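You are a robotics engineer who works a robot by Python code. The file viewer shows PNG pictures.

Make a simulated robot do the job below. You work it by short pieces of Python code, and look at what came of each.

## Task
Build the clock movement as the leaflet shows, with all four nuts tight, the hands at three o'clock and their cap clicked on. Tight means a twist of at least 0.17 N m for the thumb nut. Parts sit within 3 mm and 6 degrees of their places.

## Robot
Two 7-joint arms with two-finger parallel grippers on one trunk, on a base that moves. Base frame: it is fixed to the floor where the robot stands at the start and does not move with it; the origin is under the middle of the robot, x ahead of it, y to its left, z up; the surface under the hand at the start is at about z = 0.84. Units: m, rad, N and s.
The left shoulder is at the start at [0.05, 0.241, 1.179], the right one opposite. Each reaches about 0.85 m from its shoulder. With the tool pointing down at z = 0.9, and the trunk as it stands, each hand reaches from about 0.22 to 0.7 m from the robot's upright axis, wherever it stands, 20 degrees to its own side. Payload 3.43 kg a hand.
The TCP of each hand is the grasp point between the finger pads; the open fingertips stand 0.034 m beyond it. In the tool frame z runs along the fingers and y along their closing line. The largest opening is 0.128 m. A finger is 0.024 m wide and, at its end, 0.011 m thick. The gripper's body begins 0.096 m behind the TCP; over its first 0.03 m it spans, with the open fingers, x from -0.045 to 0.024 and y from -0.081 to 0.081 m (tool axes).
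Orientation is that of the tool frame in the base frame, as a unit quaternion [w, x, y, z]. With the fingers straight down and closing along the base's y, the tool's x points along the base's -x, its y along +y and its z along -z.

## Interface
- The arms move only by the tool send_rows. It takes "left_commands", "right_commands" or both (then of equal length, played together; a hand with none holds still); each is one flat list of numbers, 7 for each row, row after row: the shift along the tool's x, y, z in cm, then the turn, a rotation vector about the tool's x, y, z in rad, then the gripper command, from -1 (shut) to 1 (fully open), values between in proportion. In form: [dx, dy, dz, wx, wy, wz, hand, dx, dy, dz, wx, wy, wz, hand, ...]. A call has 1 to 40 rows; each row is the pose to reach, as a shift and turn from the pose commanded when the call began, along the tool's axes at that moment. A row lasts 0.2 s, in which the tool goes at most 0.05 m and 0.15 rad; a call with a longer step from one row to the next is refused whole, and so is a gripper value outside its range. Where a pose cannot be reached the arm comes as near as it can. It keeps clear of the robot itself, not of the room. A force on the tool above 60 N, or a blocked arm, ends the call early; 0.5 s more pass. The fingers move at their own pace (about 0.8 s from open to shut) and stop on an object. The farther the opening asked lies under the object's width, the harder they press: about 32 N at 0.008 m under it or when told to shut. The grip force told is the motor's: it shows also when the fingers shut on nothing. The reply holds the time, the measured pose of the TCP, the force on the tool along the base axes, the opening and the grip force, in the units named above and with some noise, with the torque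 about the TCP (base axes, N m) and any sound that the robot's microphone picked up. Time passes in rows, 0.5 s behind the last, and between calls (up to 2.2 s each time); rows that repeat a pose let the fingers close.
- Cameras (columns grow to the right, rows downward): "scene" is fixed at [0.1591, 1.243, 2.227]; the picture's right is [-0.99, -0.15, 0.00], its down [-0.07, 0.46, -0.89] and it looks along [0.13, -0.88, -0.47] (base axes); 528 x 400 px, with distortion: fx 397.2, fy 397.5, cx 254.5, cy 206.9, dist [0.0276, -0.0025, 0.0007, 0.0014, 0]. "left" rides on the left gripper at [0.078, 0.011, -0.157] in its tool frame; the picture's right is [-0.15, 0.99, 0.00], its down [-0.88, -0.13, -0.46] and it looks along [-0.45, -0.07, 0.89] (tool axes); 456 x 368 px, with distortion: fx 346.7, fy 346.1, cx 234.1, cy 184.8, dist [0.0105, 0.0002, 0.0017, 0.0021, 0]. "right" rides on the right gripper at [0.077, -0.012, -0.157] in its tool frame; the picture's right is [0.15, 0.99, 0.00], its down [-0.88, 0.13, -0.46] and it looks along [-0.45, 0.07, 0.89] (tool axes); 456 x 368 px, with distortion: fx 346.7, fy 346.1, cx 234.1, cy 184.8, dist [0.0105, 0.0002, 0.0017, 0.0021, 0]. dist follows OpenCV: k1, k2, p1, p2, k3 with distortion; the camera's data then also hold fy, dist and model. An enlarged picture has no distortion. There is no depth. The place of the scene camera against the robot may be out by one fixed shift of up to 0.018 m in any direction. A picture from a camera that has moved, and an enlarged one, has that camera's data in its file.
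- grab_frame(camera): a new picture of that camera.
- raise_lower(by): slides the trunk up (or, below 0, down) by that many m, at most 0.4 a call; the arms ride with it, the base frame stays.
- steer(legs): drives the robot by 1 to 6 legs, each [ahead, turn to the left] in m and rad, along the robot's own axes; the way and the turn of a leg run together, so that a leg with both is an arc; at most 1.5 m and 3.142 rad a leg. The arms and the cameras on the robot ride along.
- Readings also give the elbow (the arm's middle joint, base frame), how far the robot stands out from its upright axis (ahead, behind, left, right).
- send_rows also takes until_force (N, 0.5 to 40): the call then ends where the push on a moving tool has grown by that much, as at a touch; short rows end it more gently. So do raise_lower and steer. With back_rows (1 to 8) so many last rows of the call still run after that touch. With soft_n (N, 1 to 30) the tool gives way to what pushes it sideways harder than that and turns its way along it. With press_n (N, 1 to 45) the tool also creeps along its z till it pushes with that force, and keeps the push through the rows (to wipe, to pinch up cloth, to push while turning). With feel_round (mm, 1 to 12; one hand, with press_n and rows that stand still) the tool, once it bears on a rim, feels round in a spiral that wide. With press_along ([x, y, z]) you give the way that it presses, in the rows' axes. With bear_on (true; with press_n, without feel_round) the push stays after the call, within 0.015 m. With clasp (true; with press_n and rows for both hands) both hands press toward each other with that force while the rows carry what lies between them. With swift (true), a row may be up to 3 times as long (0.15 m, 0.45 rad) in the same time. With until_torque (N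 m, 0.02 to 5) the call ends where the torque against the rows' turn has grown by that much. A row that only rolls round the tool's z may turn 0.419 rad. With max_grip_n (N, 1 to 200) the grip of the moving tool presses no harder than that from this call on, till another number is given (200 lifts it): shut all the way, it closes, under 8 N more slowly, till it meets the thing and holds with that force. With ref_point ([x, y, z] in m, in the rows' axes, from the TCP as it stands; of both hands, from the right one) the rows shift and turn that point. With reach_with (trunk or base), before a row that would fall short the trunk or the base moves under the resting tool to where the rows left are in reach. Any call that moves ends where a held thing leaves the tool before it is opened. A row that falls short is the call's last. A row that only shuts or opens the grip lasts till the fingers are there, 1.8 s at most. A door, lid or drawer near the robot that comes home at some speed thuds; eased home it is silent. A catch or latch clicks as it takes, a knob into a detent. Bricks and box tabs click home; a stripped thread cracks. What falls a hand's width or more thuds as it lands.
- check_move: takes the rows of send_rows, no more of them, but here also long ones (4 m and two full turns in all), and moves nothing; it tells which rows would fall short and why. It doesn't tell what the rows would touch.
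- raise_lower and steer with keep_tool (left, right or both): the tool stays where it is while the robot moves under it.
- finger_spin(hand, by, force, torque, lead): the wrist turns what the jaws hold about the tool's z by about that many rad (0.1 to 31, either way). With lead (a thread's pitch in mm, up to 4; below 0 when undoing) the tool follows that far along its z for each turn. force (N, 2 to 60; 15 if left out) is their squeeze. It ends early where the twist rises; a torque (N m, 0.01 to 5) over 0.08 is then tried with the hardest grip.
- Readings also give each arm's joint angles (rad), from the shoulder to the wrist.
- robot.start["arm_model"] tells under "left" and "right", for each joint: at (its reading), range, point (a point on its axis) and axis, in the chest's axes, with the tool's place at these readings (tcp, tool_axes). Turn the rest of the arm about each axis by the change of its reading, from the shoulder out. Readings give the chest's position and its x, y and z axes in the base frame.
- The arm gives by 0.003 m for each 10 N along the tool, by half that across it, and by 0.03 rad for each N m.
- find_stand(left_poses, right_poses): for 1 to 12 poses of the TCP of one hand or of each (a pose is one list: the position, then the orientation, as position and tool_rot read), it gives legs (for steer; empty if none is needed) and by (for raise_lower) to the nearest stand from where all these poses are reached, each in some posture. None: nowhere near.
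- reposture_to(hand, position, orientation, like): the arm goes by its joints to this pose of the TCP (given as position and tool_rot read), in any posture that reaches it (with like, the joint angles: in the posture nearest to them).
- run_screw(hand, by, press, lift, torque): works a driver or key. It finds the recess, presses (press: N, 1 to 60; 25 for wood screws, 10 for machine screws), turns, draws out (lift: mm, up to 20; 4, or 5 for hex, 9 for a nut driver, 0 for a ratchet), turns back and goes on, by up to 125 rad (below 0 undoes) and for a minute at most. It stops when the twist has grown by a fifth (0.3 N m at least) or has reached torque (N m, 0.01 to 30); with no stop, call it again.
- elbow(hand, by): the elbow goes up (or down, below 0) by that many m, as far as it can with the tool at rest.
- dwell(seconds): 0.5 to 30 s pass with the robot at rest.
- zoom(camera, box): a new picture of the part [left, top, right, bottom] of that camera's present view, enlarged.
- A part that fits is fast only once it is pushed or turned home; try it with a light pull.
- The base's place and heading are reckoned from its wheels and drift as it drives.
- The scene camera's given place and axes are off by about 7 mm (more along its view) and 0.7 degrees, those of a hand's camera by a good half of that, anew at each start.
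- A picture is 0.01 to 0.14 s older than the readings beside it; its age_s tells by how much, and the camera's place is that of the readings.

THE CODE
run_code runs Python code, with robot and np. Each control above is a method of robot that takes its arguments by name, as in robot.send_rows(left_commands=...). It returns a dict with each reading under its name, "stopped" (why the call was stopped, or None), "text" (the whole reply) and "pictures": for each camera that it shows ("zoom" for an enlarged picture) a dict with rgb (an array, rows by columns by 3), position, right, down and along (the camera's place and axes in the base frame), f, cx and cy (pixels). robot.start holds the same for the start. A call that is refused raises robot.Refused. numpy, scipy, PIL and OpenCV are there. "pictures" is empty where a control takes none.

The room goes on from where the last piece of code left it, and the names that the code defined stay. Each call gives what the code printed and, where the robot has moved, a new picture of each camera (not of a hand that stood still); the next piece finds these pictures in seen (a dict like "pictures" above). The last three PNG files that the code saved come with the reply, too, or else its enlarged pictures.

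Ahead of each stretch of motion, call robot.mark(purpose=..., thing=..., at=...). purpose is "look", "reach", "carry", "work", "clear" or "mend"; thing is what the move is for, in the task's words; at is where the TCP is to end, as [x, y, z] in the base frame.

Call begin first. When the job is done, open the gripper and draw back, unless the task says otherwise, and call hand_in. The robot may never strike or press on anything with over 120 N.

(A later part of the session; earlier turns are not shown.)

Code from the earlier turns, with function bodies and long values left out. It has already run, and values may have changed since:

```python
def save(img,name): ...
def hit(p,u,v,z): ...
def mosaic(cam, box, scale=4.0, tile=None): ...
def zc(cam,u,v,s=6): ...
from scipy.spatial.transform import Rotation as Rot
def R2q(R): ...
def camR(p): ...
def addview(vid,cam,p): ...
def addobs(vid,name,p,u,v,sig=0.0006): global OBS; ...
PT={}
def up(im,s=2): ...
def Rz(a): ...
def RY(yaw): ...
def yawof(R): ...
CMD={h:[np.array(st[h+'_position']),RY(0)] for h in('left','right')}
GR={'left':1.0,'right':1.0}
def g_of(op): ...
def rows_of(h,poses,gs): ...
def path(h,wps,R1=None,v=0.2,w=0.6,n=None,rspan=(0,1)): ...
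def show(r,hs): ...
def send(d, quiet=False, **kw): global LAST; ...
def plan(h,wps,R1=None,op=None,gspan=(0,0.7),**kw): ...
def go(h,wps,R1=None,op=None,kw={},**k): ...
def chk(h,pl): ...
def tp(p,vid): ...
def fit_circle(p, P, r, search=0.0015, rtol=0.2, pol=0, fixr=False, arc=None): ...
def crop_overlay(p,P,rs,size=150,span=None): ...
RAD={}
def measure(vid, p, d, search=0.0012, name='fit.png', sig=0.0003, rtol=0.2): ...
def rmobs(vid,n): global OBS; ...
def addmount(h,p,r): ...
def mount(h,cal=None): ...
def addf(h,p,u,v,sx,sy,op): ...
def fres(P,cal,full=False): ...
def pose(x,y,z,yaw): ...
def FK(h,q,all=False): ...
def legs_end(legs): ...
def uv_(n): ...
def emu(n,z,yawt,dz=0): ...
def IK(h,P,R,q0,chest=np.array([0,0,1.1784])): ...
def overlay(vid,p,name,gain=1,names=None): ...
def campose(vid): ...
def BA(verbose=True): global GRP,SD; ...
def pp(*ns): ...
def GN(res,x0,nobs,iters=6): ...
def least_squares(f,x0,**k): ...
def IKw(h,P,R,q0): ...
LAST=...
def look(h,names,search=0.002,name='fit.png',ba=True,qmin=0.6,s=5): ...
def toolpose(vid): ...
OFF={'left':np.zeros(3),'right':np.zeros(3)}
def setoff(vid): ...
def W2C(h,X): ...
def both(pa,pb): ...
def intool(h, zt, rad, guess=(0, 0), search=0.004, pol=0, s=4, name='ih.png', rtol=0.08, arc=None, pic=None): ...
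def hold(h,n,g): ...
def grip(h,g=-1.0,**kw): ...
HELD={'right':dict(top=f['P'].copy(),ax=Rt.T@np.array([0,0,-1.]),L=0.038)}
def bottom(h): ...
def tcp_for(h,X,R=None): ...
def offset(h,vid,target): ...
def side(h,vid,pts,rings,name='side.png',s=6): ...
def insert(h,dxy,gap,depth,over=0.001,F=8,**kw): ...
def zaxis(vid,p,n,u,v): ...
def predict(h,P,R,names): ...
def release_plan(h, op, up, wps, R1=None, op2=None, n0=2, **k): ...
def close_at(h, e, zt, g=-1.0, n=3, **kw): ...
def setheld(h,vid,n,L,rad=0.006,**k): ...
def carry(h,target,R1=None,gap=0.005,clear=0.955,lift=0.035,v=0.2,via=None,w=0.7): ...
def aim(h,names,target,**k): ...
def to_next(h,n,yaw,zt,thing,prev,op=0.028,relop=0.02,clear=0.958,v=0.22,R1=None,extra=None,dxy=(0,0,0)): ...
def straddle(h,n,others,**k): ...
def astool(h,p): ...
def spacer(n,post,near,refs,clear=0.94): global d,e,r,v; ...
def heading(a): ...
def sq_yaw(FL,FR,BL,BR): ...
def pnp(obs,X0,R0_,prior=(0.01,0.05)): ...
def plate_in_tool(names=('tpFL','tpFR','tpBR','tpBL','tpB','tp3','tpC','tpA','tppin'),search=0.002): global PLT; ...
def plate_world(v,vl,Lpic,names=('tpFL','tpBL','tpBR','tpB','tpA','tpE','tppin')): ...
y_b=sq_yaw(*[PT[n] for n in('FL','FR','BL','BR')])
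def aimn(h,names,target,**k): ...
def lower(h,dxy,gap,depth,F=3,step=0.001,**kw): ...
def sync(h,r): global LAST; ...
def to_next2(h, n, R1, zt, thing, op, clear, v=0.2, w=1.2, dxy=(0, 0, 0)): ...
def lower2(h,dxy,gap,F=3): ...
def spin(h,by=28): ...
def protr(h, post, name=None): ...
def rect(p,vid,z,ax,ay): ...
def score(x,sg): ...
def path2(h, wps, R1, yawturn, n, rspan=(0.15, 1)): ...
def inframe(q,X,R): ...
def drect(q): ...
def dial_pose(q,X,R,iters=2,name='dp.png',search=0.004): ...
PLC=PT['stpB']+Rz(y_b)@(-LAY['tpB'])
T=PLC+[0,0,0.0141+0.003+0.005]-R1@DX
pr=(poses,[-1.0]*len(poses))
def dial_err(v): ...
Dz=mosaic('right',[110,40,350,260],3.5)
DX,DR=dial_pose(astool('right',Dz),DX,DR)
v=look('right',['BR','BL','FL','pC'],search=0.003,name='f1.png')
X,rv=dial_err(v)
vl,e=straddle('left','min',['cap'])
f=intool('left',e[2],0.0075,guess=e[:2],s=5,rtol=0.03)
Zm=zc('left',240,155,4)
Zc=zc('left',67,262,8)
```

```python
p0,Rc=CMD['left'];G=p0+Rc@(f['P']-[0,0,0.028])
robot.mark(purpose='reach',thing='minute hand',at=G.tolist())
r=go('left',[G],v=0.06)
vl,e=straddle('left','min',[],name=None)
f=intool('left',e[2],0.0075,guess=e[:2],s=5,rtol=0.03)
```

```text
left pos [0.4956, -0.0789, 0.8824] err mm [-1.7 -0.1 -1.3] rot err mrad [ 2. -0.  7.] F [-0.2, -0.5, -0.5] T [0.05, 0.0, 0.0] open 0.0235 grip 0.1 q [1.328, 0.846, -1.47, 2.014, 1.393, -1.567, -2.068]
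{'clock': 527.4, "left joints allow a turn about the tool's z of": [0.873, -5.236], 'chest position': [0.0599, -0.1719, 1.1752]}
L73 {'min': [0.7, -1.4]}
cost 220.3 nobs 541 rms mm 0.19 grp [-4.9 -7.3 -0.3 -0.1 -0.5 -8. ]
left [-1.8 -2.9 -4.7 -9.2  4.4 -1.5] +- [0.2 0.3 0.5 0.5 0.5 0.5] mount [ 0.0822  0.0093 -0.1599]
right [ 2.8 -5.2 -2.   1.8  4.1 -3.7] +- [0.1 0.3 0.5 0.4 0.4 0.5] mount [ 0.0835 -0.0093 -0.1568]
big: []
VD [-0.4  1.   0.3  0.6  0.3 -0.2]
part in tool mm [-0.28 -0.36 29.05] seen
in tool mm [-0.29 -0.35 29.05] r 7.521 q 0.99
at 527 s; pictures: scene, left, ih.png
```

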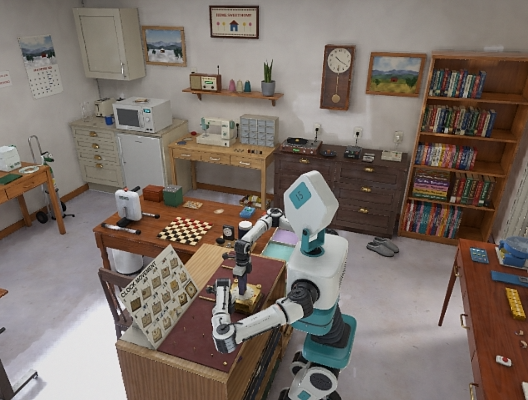

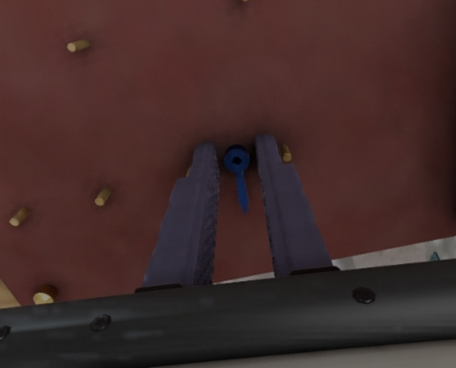

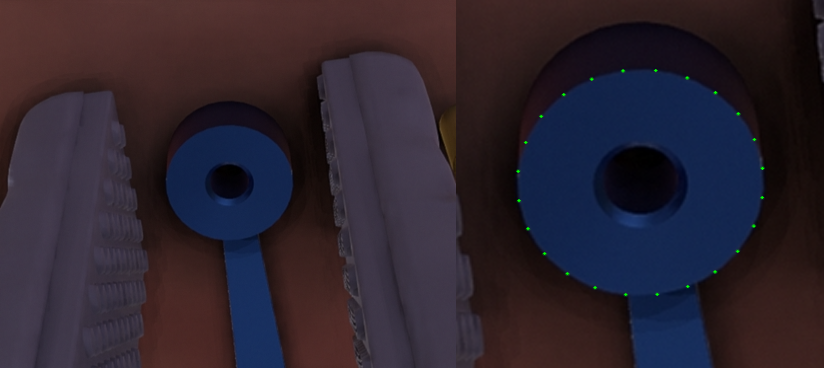

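```python
r=grip('left')
f=intool('left',0.0284,0.0075,s=5,rtol=0.03,name=None);HELD['left']=dict(top=f['P'].copy(),ax=np.array([0,0,1.]),L=0.008,rad=0.0075)
p0=CMD['left'][0];WL=np.array([0.475,-0.075,0.99])
robot.mark(purpose='carry',thing='minute hand',at=[0.450,-0.293,0.965])
poses,e_=path2('left',[p0+[0,0,0.02],p0+[0,0,0.05],WL],RY(-48.8),150,27,rspan=(0.2,1))
# rise early so that the blade is above the pegs before it swings
pl=(poses,[-1.0]*len(poses));print([ (round(p[2],3),round(yawof(R_))) for p,R_ in poses][:12])
a=robot.check_move(left_commands=rows_of('left',*pl))['text'];print(a)
```

```text
left pos [0.4953, -0.079, 0.8825] err mm [-2.  -0.2 -1.2] rot err mrad [ 2. -0.  7.] F [0.1, -0.2, -0.4] T [0.05, -0.01, 0.0] open 0.014 grip 31.8 q [1.328, 0.846, -1.47, 2.016, 1.393, -1.567, -2.066]
{'clock': 528.1, "left joints allow a turn about the tool's z of": [0.873, -5.236], 'chest position': [0.0599, -0.172, 1.1752]}
in tool mm [-0.12 -0.22 28.4 ] r 7.497 q 0.75
[(np.float64(0.884), 161), (np.float64(0.885), 161), (np.float64(0.887), 161), (np.float64(0.89), 161), (np.float64(0.894), 161), (np.float64(0.898), 162), (np.float64(0.904), 164), (np.float64(0.909), 168), (np.float64(0.915), 174), (np.float64(0.92), -178), (np.float64(0.926), -169), (np.float64(0.931), -160)]
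every row is in reach
at 528 s; pictures: scene, left, 1012_zoom.png
```

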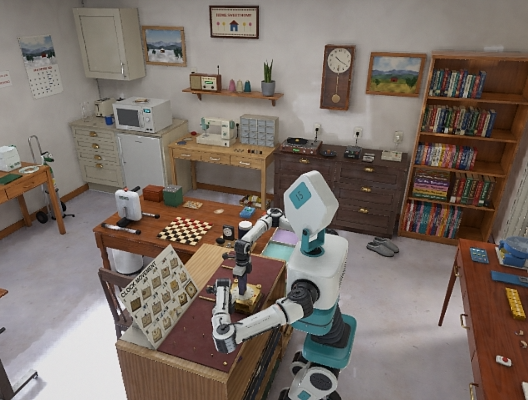

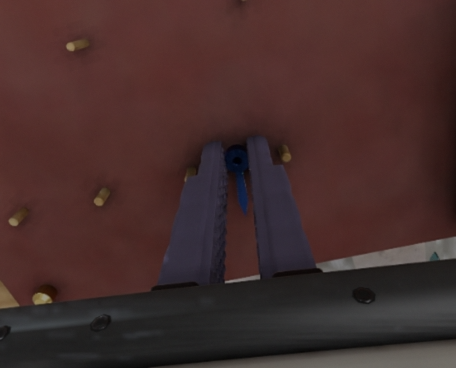

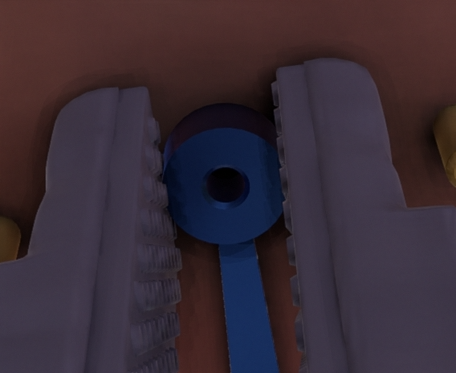

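```python
r=send({'left':pl})
OFF['right']=np.zeros(3);GH=PT['hour']+[0,0,0.028];p0=CMD['right'][0]
pr=release_plan('right',0.037,0.042,[[0.485,-0.278,0.995],GH+[-0.012,-0.005,0.105],GH+[0,0,0.075],GH+[0,0,0.04]],RY(127.3),op2=0.023,v=0.15,gspan=(0.3,0.8))
a=robot.check_move(right_commands=rows_of('right',*pr))['text'];print(a);assert 'every row' in a
print(np.array([p for p,_ in pr[0]]).round(3).tolist())
robot.mark(purpose='reach',thing='hour hand',at=GH.tolist())
r=send({'right':pr})
v,e=straddle('right','hour',['BL','BR','pC'])
f=intool('right',e[2],0.0075,guess=e[:2],s=5,rtol=0.03)
```

```text
Traceback (most recent call last):
  File "code103", line 2, in <module>
    r=send({'left':pl})
  File "code10", line 38, in send
    r=robot.send_rows(**{h+'_commands':rows_of(h,*d[h]) for h in d},**kw)
Refused: row 11 steps farther than a row can; nothing moved
at 528 s; pictures: scene
```

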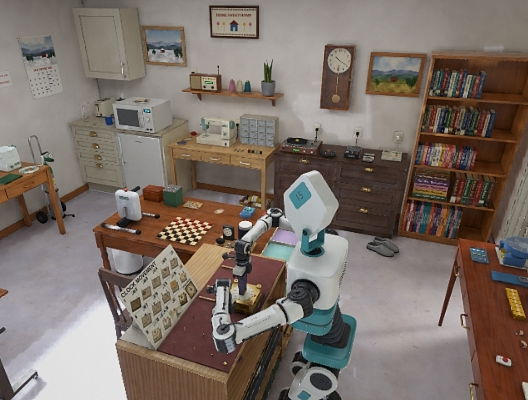

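```python
p0=CMD['left'][0]
poses,e_=path2('left',[p0+[0,0,0.02],p0+[0,0,0.05],WL],RY(-48.8),150,29,rspan=(0.2,1));pl=(poses,[-1.0]*len(poses))
r=send({'left':pl})
OFF['right']=np.zeros(3);GH=PT['hour']+[0,0,0.028];p0=CMD['right'][0]
pr=release_plan('right',0.037,0.042,[[0.485,-0.278,0.995],GH+[-0.012,-0.005,0.105],GH+[0,0,0.075],GH+[0,0,0.04]],RY(127.3),op2=0.023,v=0.15,gspan=(0.3,0.8))
a=robot.check_move(right_commands=rows_of('right',*pr))['text'];print(a);assert 'every row' in a
print(np.array([p for p,_ in pr[0]]).round(3).tolist())
robot.mark(purpose='reach',thing='hour hand',at=GH.tolist())
r=send({'right':pr})
v,e=straddle('right','hour',['BL','BR','pC'])
f=intool('right',e[2],0.0075,guess=e[:2],s=5,rtol=0.03)
```

```text
left pos [0.4746, -0.0765, 0.9883] err mm [-0.4 -1.5 -1.7] rot err mrad [ 2. -1. -4.] F [-0.3, 0.2, -0.4] T [0.01, -0.01, 0.01] open 0.014 grip 31.7 q [1.491, 0.855, -1.312, 2.105, 1.625, -1.772, 0.628]
{'clock': 534.1, "left joints allow a turn about the tool's z of": [3.491, -2.269], 'chest position': [0.061, -0.1725, 1.1777]}
every row is in reach
[[0.45, -0.293, 0.945], [0.45, -0.293, 0.945], [0.45, -0.293, 0.95], [0.45, -0.293, 0.966], [0.455, -0.291, 0.99], [0.481, -0.28, 0.995], [0.509, -0.268, 0.995], [0.536, -0.258, 0.993], [0.564, -0.247, 0.99], [0.582, -0.239, 0.971], [0.584, -0.239, 0.945], [0.584, -0.239, 0.929], [0.584, -0.239, 0.923]]
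right pos [0.5842, -0.2372, 0.922] err mm [ 0.1  1.3 -1.1] rot err mrad [-3.  8. -2.] F [0.2, -0.2, 0.5] T [0.0, 0.01, -0.01] open 0.023 grip 0.0 q [1.588, -0.112, -1.682, 0.934, -1.489, 1.497, 1.726]
{'clock': 538.0, "right joints allow a turn about the tool's z of": [1.222, -4.712], 'chest position': [0.0613, -0.1724, 1.1777]}
R74 {'hour': [-1.4, 2.1], 'BL': [-1.6, 2.1]}
cost 225.0 nobs 543 rms mm 0.19 grp [-4.9 -7.3 -0.3 -0.1 -0.5 -8. ]
left [-1.8 -2.9 -4.8 -9.2  4.4 -1.5] +- [0.2 0.3 0.5 0.5 0.5 0.5] mount [ 0.0822  0.0093 -0.16  ]
right [ 2.8 -5.3 -2.   1.8  4.1 -3.7] +- [0.1 0.3 0.5 0.4 0.4 0.5] mount [ 0.0836 -0.0093 -0.1569]
big: []
VD [ 0.9 -1.5 -0.5 -1.1 -0.7  0.1]
part in tool mm [ 0.2  -0.34 67.5 ] seen
in tool mm [ 0.16 -0.34 67.5 ] r 7.497 q 1.0
at 538 s; pictures: scene, right, left, fit.png, ih.png
```

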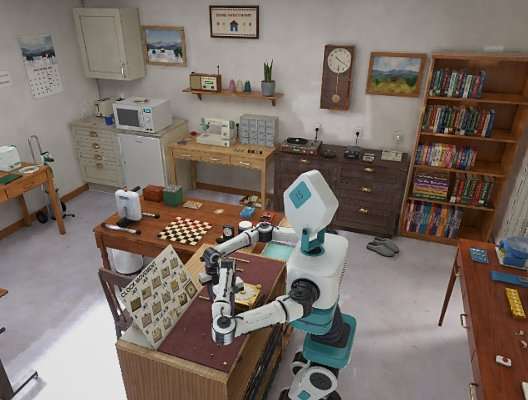

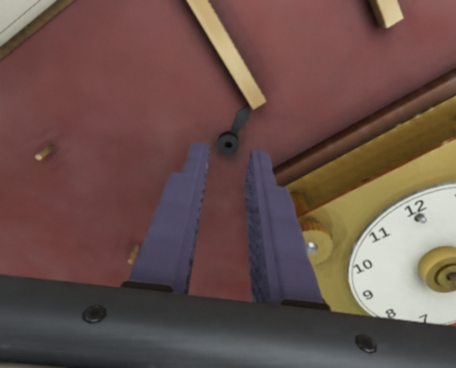

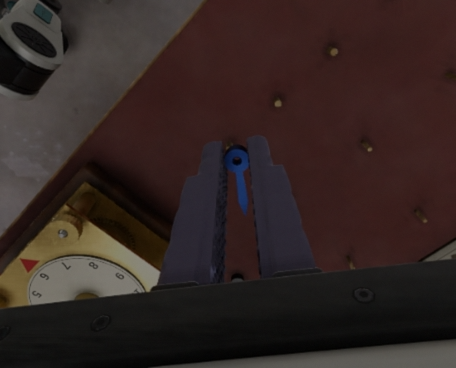

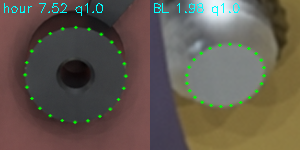

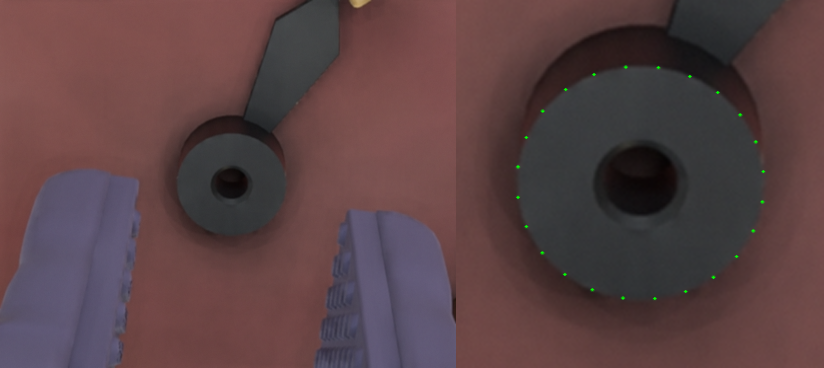

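```python
p0,Rc=CMD['right'];G=p0+Rc@(f['P']-[0,0,0.0283])
r=go('right',[G],v=0.06)
v,e=straddle('right','hour',['BL'],name=None)
f=intool('right',e[2],0.0075,guess=e[:2],s=5,rtol=0.03)
```

```text
right pos [0.5855, -0.2375, 0.8822] err mm [ 1.   0.9 -1.7] rot err mrad [-3.  8. -2.] F [0.0, 0.0, -0.2] T [0.04, -0.01, 0.01] open 0.023 grip 0.1 q [1.52, -0.126, -1.717, 0.899, -1.522, 1.438, 1.709]
{'clock': 539.2, "right joints allow a turn about the tool's z of": [1.222, -4.712], 'chest position': [0.0613, -0.1725, 1.1777]}
R75 {'hour': [0.5, 0.2]}
cost 225.3 nobs 544 rms mm 0.19 grp [-4.9 -7.3 -0.3 -0.1 -0.5 -8. ]
left [-1.8 -2.9 -4.8 -9.2  4.4 -1.5] +- [0.2 0.3 0.5 0.5 0.5 0.5] mount [ 0.0822  0.0093 -0.16  ]
right [ 2.8 -5.3 -2.   1.8  4.1 -3.7] +- [0.1 0.3 0.5 0.4 0.4 0.5] mount [ 0.0836 -0.0093 -0.1569]
big: []
VD [-0.4 -0.2  0.1 -0.1  0.2  0.1]
part in tool mm [-0.06  0.54 27.69] seen
in tool mm [-0.05  0.53 27.69] r 7.47 q 0.93
at 539 s; pictures: scene, right, ih.png
```

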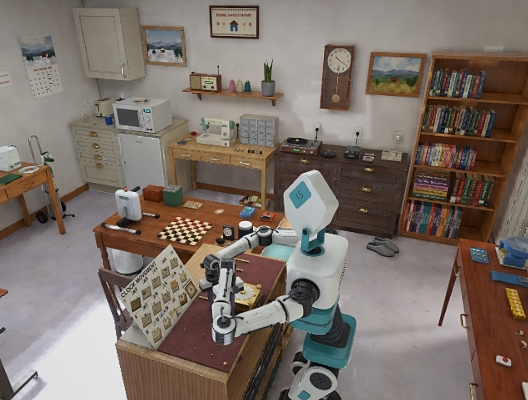

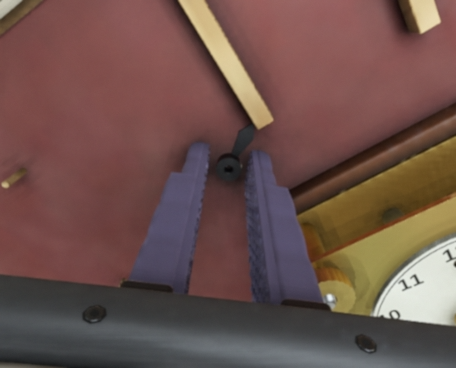

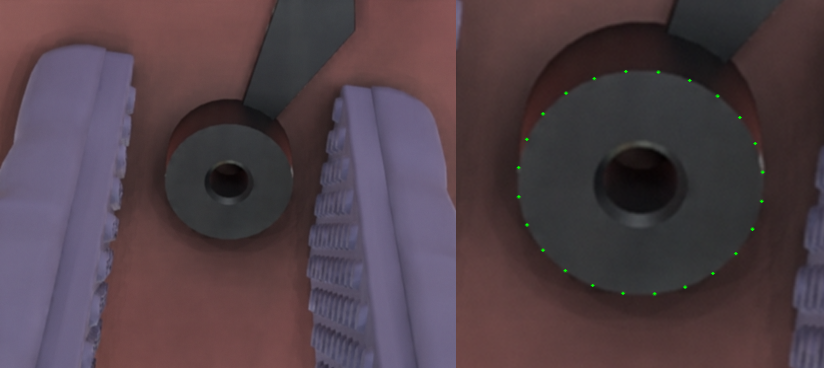

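```python
r=grip('right')
f=intool('right',0.0282,0.0075,s=5,rtol=0.03,name=None);HELD['right']=dict(top=f['P'].copy(),ax=np.array([0,0,1.]),L=0.008,rad=0.0075)
R1=RY(127.3+(y_b-90+72.7));print(yawof(R1))
T=tcp_for('right',PT['pC']+[0,0,0.004],R1);p0=CMD['right'][0];print(T)
robot.mark(purpose='carry',thing='hour hand',at=(T-[0,0,0.027]).tolist())
pr=plan('right',[p0+[0,0,0.04],p0+[0,0,0.08],[p0[0]-0.022,p0[1]-0.009,0.993],[T[0]+0.015,T[1]+0.006,0.998],T],R1,v=0.15,rspan=(0.25,0.9))
a=robot.check_move(right_commands=rows_of('right',*pr))['text'];print(a);assert 'every row' in a
r=send({'right':pr})
PT['dpin']=PT['stppin'].copy();RAD['dpin']=(0.001,0)
v,d=aim('right',['FL','FR','BL','BR'],'pC')
Zh=zc('right',238,148,4);save(np.clip(up(Zh['rgb'])*1.2,0,255).astype(np.uint8),'s1.png')
```

```text
right pos [0.5855, -0.2375, 0.8823] err mm [ 1.   0.9 -1.6] rot err mrad [-5.  7. -2.] F [-0.9, 0.1, -0.3] T [0.0, 0.01, 0.04] open 0.0133 grip 32.1 q [1.52, -0.126, -1.717, 0.899, -1.524, 1.438, 1.709]
{'clock': 540.0, "right joints allow a turn about the tool's z of": [1.222, -4.712], 'chest position': [0.0613, -0.1725, 1.1777]}
in tool mm [-0.93 -0.03 28.2 ] r 7.55 q 0.61
97.81978828430925
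[ 0.4512 -0.2938  0.9837]
every row is in reach
right pos [0.4512, -0.292, 0.9841] err mm [-0.   1.8  0.4] rot err mrad [ 1.  2. -5.] F [0.5, 0.8, -1.0] T [-0.03, 0.02, -0.02] open 0.0133 grip 32.6 q [1.737, 0.319, -1.628, 1.758, -1.414, 1.538, 2.634]
{'clock': 542.5, "right joints allow a turn about the tool's z of": [0.349, -5.585], 'chest position': [0.0613, -0.1725, 1.1777]}
R76 {'FR': [-0.9, -0.9], 'BL': [-1.9, -1.9], 'BR': [-1.8, -0.8]}
cost 230.8 nobs 547 rms mm 0.189 grp [-4.9 -7.2 -0.4 -0.1 -0.5 -8. ]
left [-1.8 -2.9 -4.8 -9.2  4.4 -1.5] +- [0.2 0.3 0.5 0.5 0.5 0.5] mount [ 0.0822  0.0093 -0.16  ]
right [ 2.8 -5.3 -2.1  1.8  4.1 -3.8] +- [0.1 0.3 0.5 0.4 0.4 0.5] mount [ 0.0836 -0.0093 -0.157 ]
big: []
VD [ 1.3  0.6  1.5  0.8 -1.   1. ]
in tool mm [-0.93 -0.08 28.2 ] r 7.483 q 0.68
slip mm [ 0.   -0.05  0.  ]
target - part bottom mm [-1.96 -1.75 -4.25] tilt mrad [-1.3  0.8]
at 543 s; pictures: scene, right, fit.png, s1.png
```

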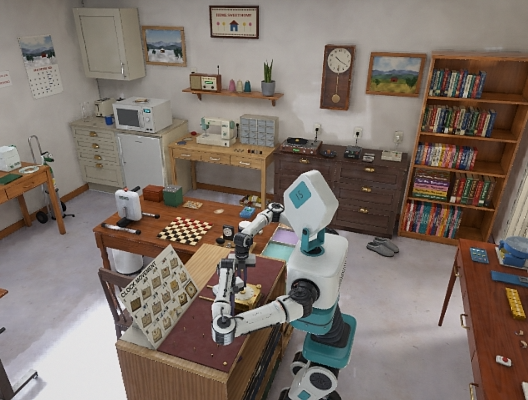

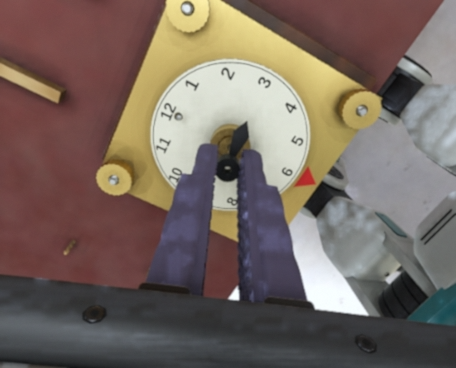

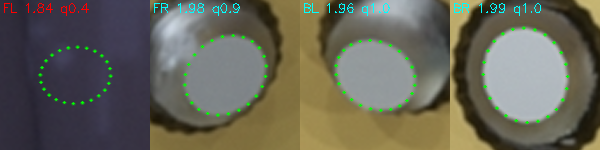

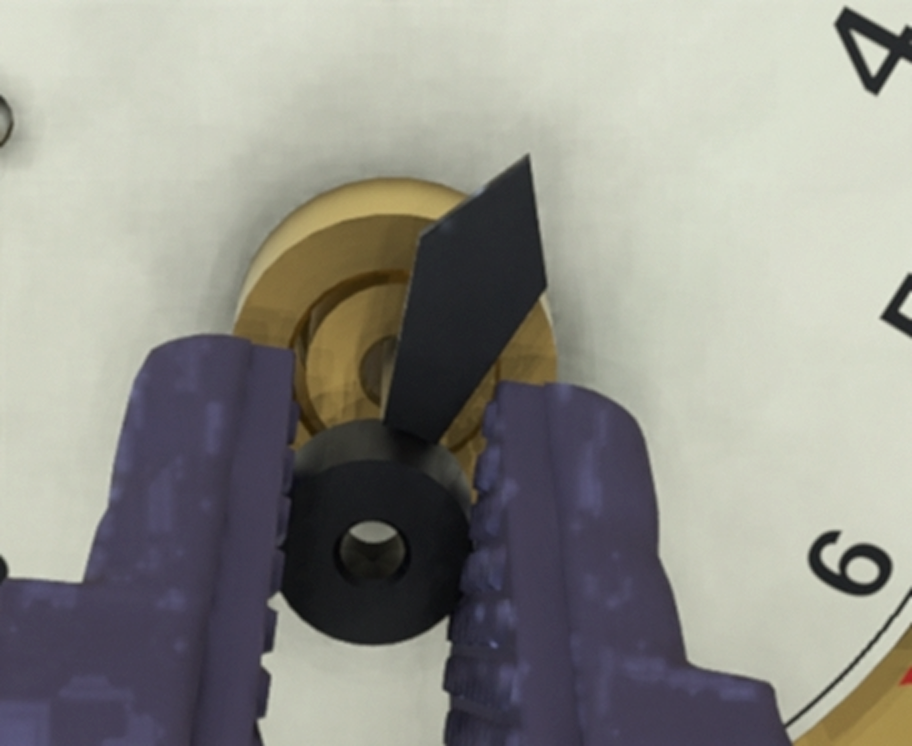

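```python
H=HELD['right'];qh=astool('right',Zh)
for dz in(0.0065,0.007):
    P=hit(qh,np.array([529,420,546,386,437])/2-.25,np.array([157,238,287,425,443])/2-.25,H['top'][2]+dz)-H['top'];print(dz,(np.hypot(P[:,0],P[:,1])*1e3).round(2),np.degrees(np.arctan2(P[:,1],P[:,0])).round(1))
Pt,Rt=toolpose(v);w=Rt@P[0];print('heading',heading(w),'wanted',y_b-90);hipT=P[0].copy()
g_=intool('right',H['top'][2]+0.008,0.0075,guess=H['top'][:2],pic=Zh,search=0.001,arc=(-60,5),rtol=0.02,name=None)
Dz=mosaic('right',[140,45,330,230],4)
DW,DWR=dial_pose(tp(Dz,v),PLC+[0,0,0.003],Rz(y_b));print((DW-PLC)*1e3,Rot.from_matrix(DWR@Rz(-y_b)).as_rotvec()*1e3)
print(np.linalg.norm((PT['hour_tip']-PT['hour'])[:2]))
```

```text
0.0065 [30.11 22.23 22.23  7.57  7.74] [13.3  0.5 26.1 -0.9 29.8]
0.007 [29.98 22.07 22.1   7.37  7.58] [13.5  0.6 26.5 -0.7 30.8]
heading -95.90665549081145 wanted -102.18021171569075
in tool mm [-0.89 -0.1  36.2 ] r 7.405 q 0.76
pnp change mm/mrad [ 0.56  0.41  0.04 -6.93 -2.74  1.06] res 1.3
pnp change mm/mrad [-0.   -0.    0.02 -0.22 -0.03 -0.02] res 1.2
9 features; collar (array([0.09, 0.  , 9.8 ]), np.float64(14.0), np.float64(0.42))
[0.5523 0.4105 3.0574] [-7.142  -2.7646  1.0459]
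0.029532334059331134
at 543 s; pictures: dp.png
```

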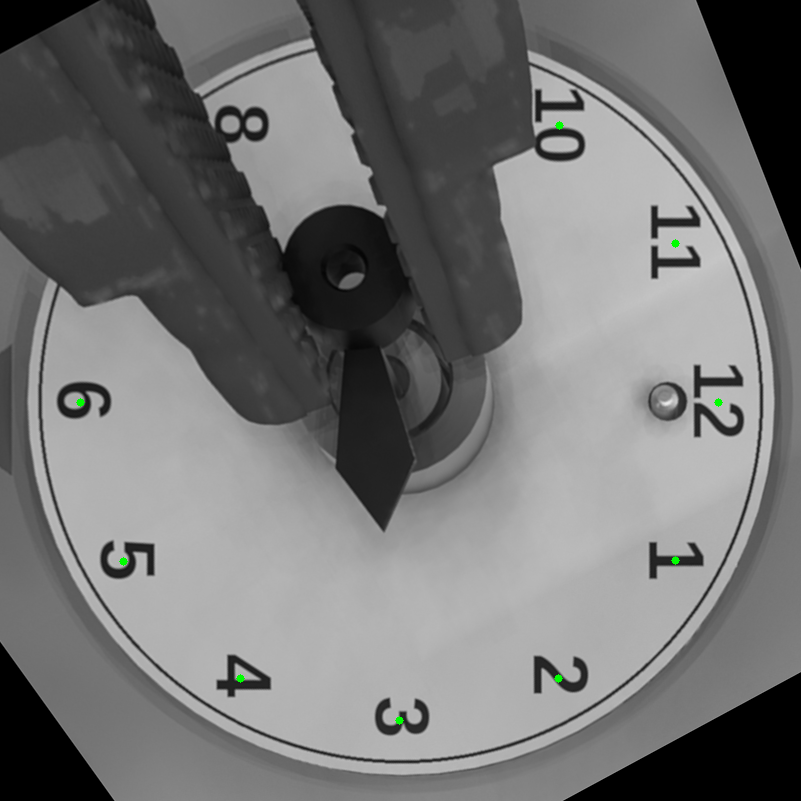

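```python
def insert_turn(h,d,dyaw,depth,over=0.001,F=6,slow=0.002):
    p0,R=CMD[h];gap=-d[2];R1=Rz(dyaw)@R;b=bottom(h);dd=np.array([d[0],d[1],0])+(R@b-R1@b)*[1,1,0]
    poses=[(p0+dd*k+[0,0,-gap*z],Rz(dyaw*k)@R) for k,z in((0.4,0.05),(0.85,0.15),(1,0.35),(1,0.6))];z=-gap*0.6;end=-(gap+depth)
    while z>-(gap+0.003): z-=0.0015;poses.append((p0+dd+[0,0,z],R1))
    while z>end-over+1e-6: z=max(z-min(slow*1.5,max(0.001,(z-end)*0.5)),end-over);poses.append((p0+dd+[0,0,z],R1))
    z0=LAST[h+'_position'][2];r=send({h:(poses,[GR[h]]*len(poses))},until_force=F)
    print('went down mm',round((z0-r[h+'_position'][2])*1e3,1),'of',round((gap+depth)*1e3,1));return r
BOSS=PLC[2]+0.0141
r=insert_turn('right',d,(y_b-90)-heading(w),PT['pC'][2]-BOSS)
v,d=aim('right',['FL','FR','BL','BR'],[PT['pC'][0],PT['pC'][1],BOSS])
Zh=zc('right',238,148,4);save(np.clip(up(Zh['rgb'])*1.2,0,255).astype(np.uint8),'s1.png')
```

```text
right pos [0.4492, -0.2937, 0.9789] err mm [0. 0. 0.] rot err mrad [4. 4. 4.] F [-0.4, 2.5, -0.4] T [0.12, -0.01, 0.02] open 0.0133 grip 31.7 q [1.73, 0.328, -1.637, 1.768, -1.422, 1.524, 2.737]
{'stopped': "stopped in row 10 (right hand): the force on the tool changed by as much as was asked; the commanded pose now lies on the row's line, as far along as the tool got", 'clock': 544.9, "right joints allow a turn about the tool's z of": [0.175, -5.76], 'chest position': [0.0614, -0.1723, 1.1776], 'stopped in row 10 (right hand)': "the force on the tool changed by as much as was asked; the commanded pose now lies on the row's line, as far along as the tool got"}
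went down mm 5.2 of 27.2
R77 {'FR': [0.5, 0.8], 'BL': [0.1, 0.4], 'BR': [0.2, 0.9]}
cost 232.4 nobs 550 rms mm 0.189 grp [-4.9 -7.2 -0.4 -0.1 -0.5 -8. ]
left [-1.8 -2.9 -4.8 -9.2  4.3 -1.5] +- [0.1 0.3 0.5 0.5 0.5 0.5] mount [ 0.0822  0.0093 -0.16  ]
right [ 2.8 -5.3 -2.2  1.8  4.  -3.8] +- [0.1 0.3 0.5 0.4 0.4 0.5] mount [ 0.0836 -0.0093 -0.1569]
big: []
VD [-0.3 -0.9  0.5  0.2 -0.4  0. ]
in tool mm [-0.9  -0.06 28.2 ] r 7.494 q 0.69
slip mm [0.03 0.01 0.  ]
target - part bottom mm [  0.19  -0.33 -20.31] tilt mrad [-2.4  4.1]
at 545 s; pictures: scene, right, fit.png, s1.png
```

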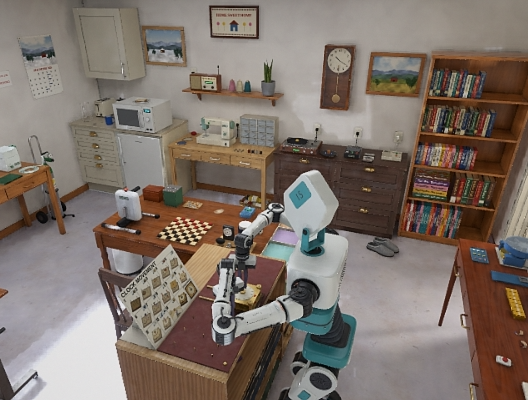

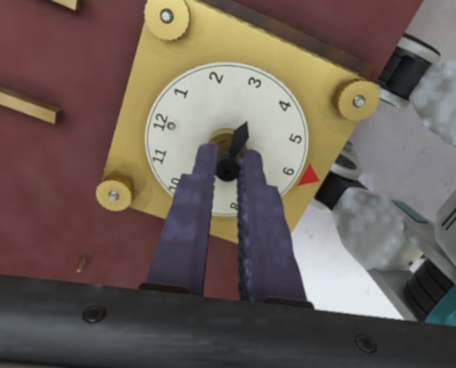

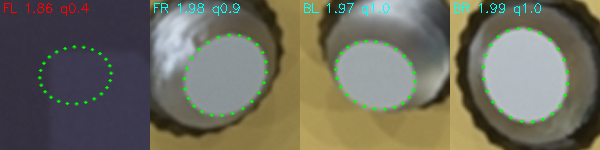

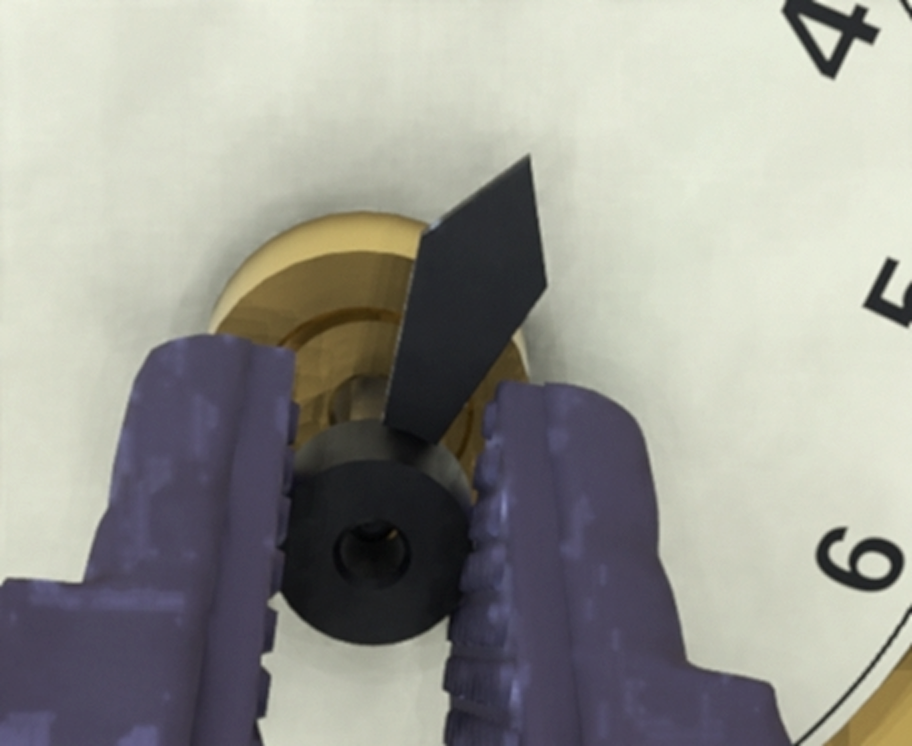

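```python
def push(h,dxy,dist,F,step=0.0015):
    p0,R=CMD[h];n=int(np.ceil(dist/step));dd=np.array([dxy[0],dxy[1],0])
    poses=[(p0+dd+[0,0,-dist*(i+1)/n],R) for i in range(n)];z0=LAST[h+'_position'][2]
    r=send({h:(poses,[GR[h]]*n)},until_force=F);print('went down mm',round((z0-r[h+'_position'][2])*1e3,1),'of',round(dist*1e3,1));return r
robot.mark(purpose='work',thing='hour hand',at=(CMD['right'][0]+[0,0,d[2]]).tolist())
r=push('right',(0,0.0004),-d[2]+0.002,18)
v,d=aim('right',['FL','FR','BL','BR'],[PT['pC'][0],PT['pC'][1],BOSS])
Zh=zc('right',238,148,4);save(np.clip(up(Zh['rgb'])*1.2,0,255).astype(np.uint8),'s1.png')
```

```text
right pos [0.4496, -0.2936, 0.9582] err mm [ 0.4 -0.3  1.6] rot err mrad [ 7. -1.  4.] F [2.8, 2.7, 0.9] T [0.08, -0.05, 0.01] open 0.0133 grip 32.1 q [1.696, 0.33, -1.665, 1.778, -1.464, 1.489, 2.745]
{'clock': 548.3, "right joints allow a turn about the tool's z of": [0.175, -5.76], 'chest position': [0.0614, -0.1722, 1.1777]}
went down mm 20.7 of 22.3
R78 {'FR': [0.0, 0.7], 'BL': [0.2, 0.5], 'BR': [0.2, 0.6]}
cost 233.3 nobs 553 rms mm 0.188 grp [-4.9 -7.2 -0.4 -0.1 -0.5 -8. ]
left [-1.8 -2.9 -4.8 -9.2  4.3 -1.5] +- [0.1 0.3 0.5 0.5 0.5 0.5] mount [ 0.0822  0.0093 -0.16  ]
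right [ 2.9 -5.3 -2.2  1.8  3.9 -3.8] +- [0.1 0.3 0.5 0.4 0.4 0.5] mount [ 0.0836 -0.0093 -0.1569]
big: []
VD [-0.2 -0.6 -0.1  0.2 -0.5  0.6]
in tool mm [-0.91 -0.09 28.2 ] r 7.495 q 0.58
slip mm [-0.01 -0.02  0.  ]
target - part bottom mm [ 0.32 -0.42 -0.14] tilt mrad [1. 4.]
at 548 s; pictures: scene, right, fit.png, s1.png
```

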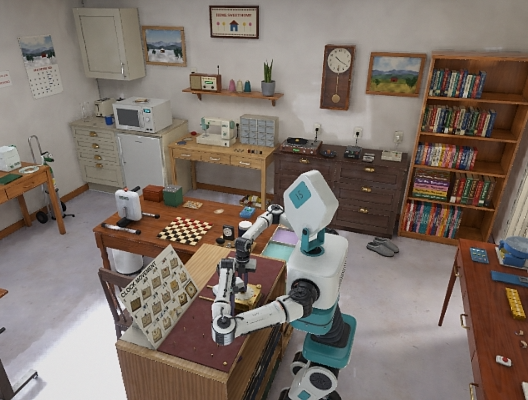

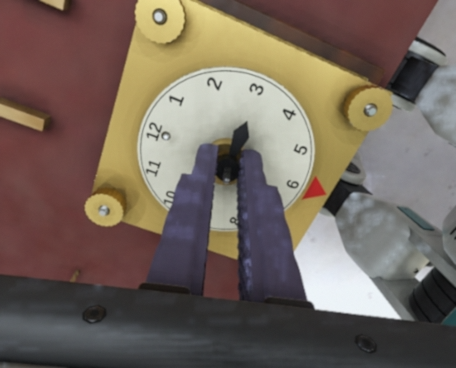

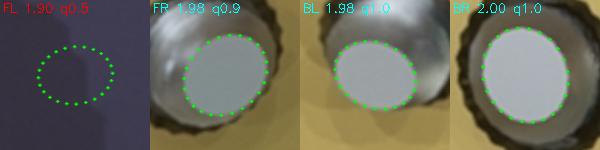

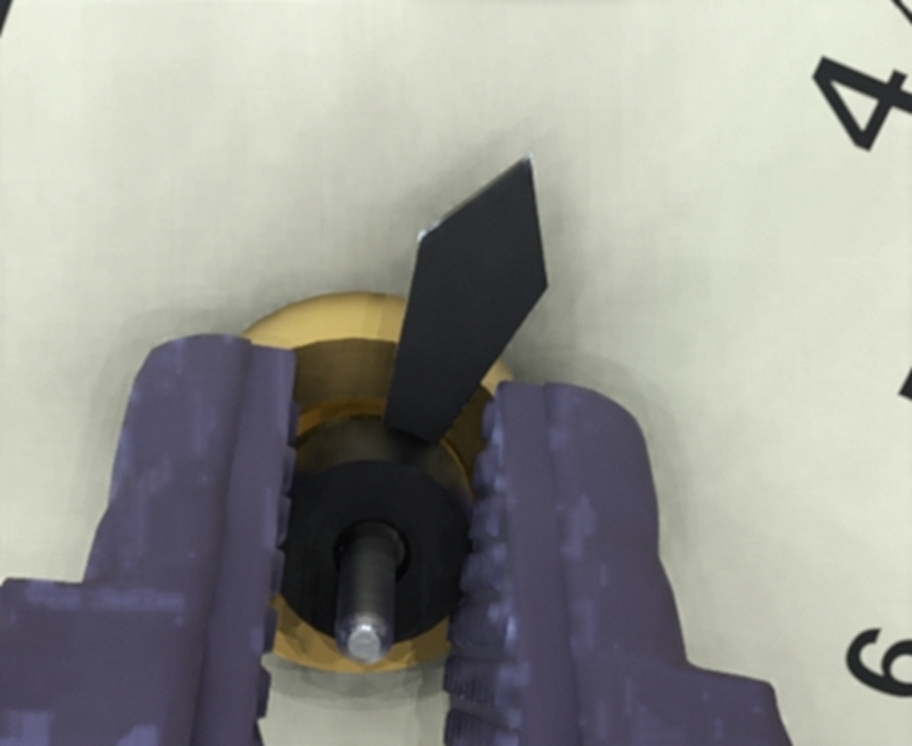

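```python
r=push('right',(0.0005,0.0005),0.002,6,step=0.0007)
v,d=aim('right',['FR','BL','BR'],[PT['pC'][0],PT['pC'][1],BOSS],name=None)
Zh=zc('right',238,148,4);Pt,Rt=toolpose(v);print('heading',heading(Rt@hipT),'wanted',y_b-90)
save(np.clip(up(Zh['rgb'])*1.2,0,255).astype(np.uint8),'s1.png')
```

```text
right pos [0.4507, -0.2938, 0.9563] err mm [ 1.  -1.   1.7] rot err mrad [1. 1. 1.] F [-0.1, 0.4, 3.8] T [-0.01, 0.02, -0.01] open 0.0133 grip 31.7 q [1.695, 0.325, -1.667, 1.773, -1.464, 1.492, 2.744]
{'clock': 549.0, "right joints allow a turn about the tool's z of": [0.175, -5.76], 'chest position': [0.061, -0.1724, 1.1777]}
went down mm 1.9 of 2.0
R79 {'FR': [0.1, 0.4], 'BL': [0.4, 0.4], 'BR': [0.2, 0.3]}
cost 233.8 nobs 556 rms mm 0.188 grp [-4.9 -7.2 -0.4 -0.1 -0.5 -8. ]
left [-1.8 -2.9 -4.8 -9.2  4.3 -1.5] +- [0.1 0.3 0.5 0.5 0.5 0.5] mount [ 0.0822  0.0093 -0.16  ]
right [ 2.9 -5.3 -2.2  1.8  3.9 -3.8] +- [0.1 0.3 0.5 0.4 0.4 0.5] mount [ 0.0836 -0.0093 -0.1569]
big: []
VD [-0.2 -0.3 -0.2 -0.1 -0.1  0.7]
in tool mm [-0.91 -0.1  28.2 ] r 7.492 q 0.54
slip mm [-0.01 -0.01  0.  ]
target - part bottom mm [ 0.32 -0.46  1.21] tilt mrad [-1.  1.]
heading -101.7927026177028 wanted -102.18021171569075
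at 549 s; pictures: scene, s1.png
```

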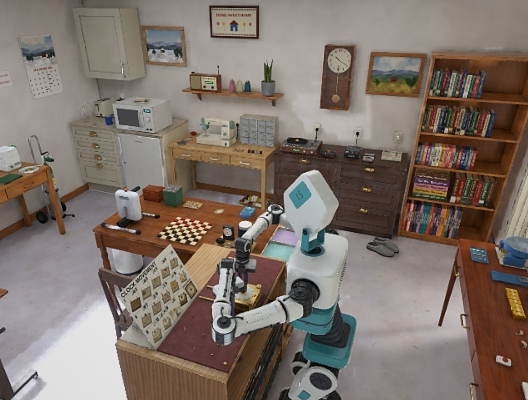

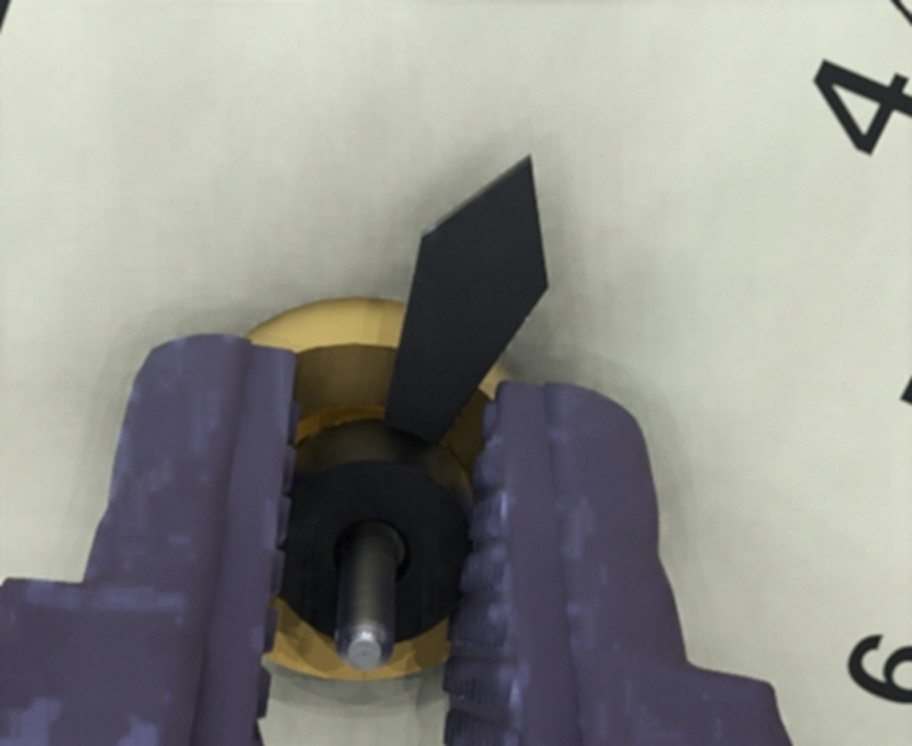

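```python
robot.mark(purpose='clear',thing='hour hand',at=[0.44,-0.57,1.08])
poses,_=hold('right',3,0);r=send({'right':(poses,[g_of(0.013),g_of(0.018),g_of(0.024)])})
v=look('right',['FR','BL','BR','pC'],name=None)
Zh=zc('right',238,148,4);save(np.clip(up(Zh['rgb'])*1.2,0,255).astype(np.uint8),'s1.png')
```

```text
right pos [0.4507, -0.2939, 0.9563] err mm [ 1.  -1.1  1.7] rot err mrad [1. 1. 1.] F [0.0, -0.3, -0.3] T [0.01, -0.01, 0.02] open 0.0243 grip 0.1 q [1.696, 0.325, -1.667, 1.773, -1.463, 1.492, 2.744]
{'clock': 550.8, "right joints allow a turn about the tool's z of": [0.175, -5.76], 'chest position': [0.0613, -0.1725, 1.1777]}
R80 {'FR': [0.0, 0.5], 'BL': [0.3, 0.5], 'BR': [0.2, 0.3]}
cost 234.4 nobs 559 rms mm 0.187 grp [-4.9 -7.2 -0.4 -0.1 -0.5 -8.1]
left [-1.8 -2.9 -4.8 -9.2  4.3 -1.5] +- [0.1 0.3 0.5 0.5 0.5 0.5] mount [ 0.0822  0.0093 -0.16  ]
right [ 2.9 -5.3 -2.2  1.8  3.9 -3.9] +- [0.1 0.3 0.5 0.4 0.4 0.5] mount [ 0.0836 -0.0093 -0.1569]
big: []
VD [-0.1 -0.3 -0.2 -0.2 -0.   0.7]
at 551 s; pictures: scene, right, s1.png
```

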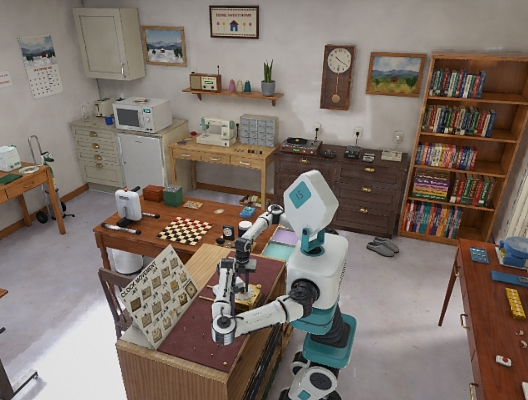

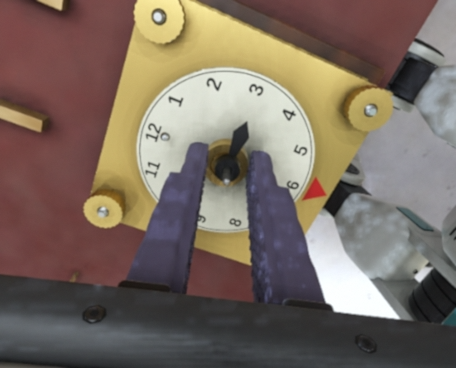

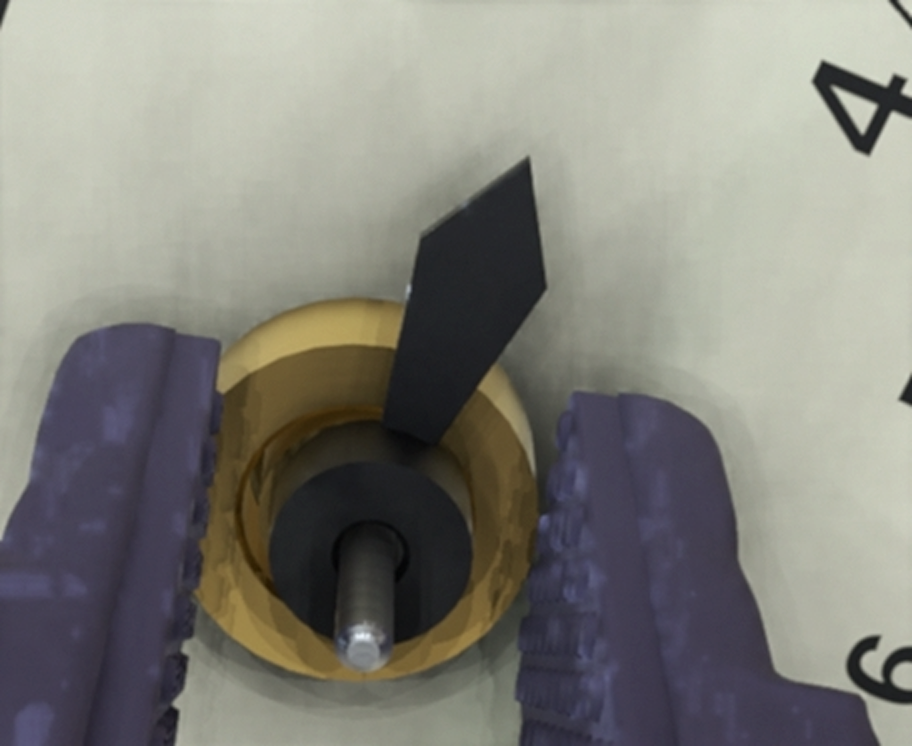

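```python
p0=CMD['right'][0];RP2=Rot.from_rotvec([np.radians(22),0,0]).as_matrix()@RY(91.5);PK2=np.array([0.445,-0.50,1.04])
print(predict('right',PK2,RP2,['pC','FL','FR','BL','BR']))
pr=plan('right',[p0+[0,0,0.02],p0+[0,0,0.04],[0.449,-0.34,1.02],PK2],RP2,op=0.11,v=0.15,rspan=(0.25,1),gspan=(0.25,0.9))
a=robot.check_move(right_commands=rows_of('right',*pr))['text'];print(a);assert 'every row' in a
r=send({'right':pr})
H=HELD['left'];f=intool('left',H['top'][2],0.0075,s=5,rtol=0.03,name=None);H['top']=f['P'].copy()
Zm=zc('left',240,180,4);save(np.clip(up(Zm['rgb'])*1.6,0,255).astype(np.uint8),'s1.png')
```

```text
{'pC': [202.0, 241.0], 'FL': [234.0, 261.0], 'FR': [275.0, 212.0], 'BL': [143.0, 238.0], 'BR': [165.0, 179.0]}
every row is in reach
right pos [0.4453, -0.5009, 1.0395] err mm [ 0.3 -0.9 -0.5] rot err mrad [2. 4. 0.] F [0.2, -0.4, 1.5] T [0.0, 0.01, -0.02] open 0.1105 grip 0.1 q [1.655, 0.993, -1.429, 1.688, -1.157, 1.592, 2.053]
{'clock': 553.7, "right joints allow a turn about the tool's z of": [1.047, -5.061], 'chest position': [0.0612, -0.1725, 1.1777]}
in tool mm [-0.1 -0.2 28.4] r 7.505 q 0.69
at 554 s; pictures: scene, right, s1.png
```

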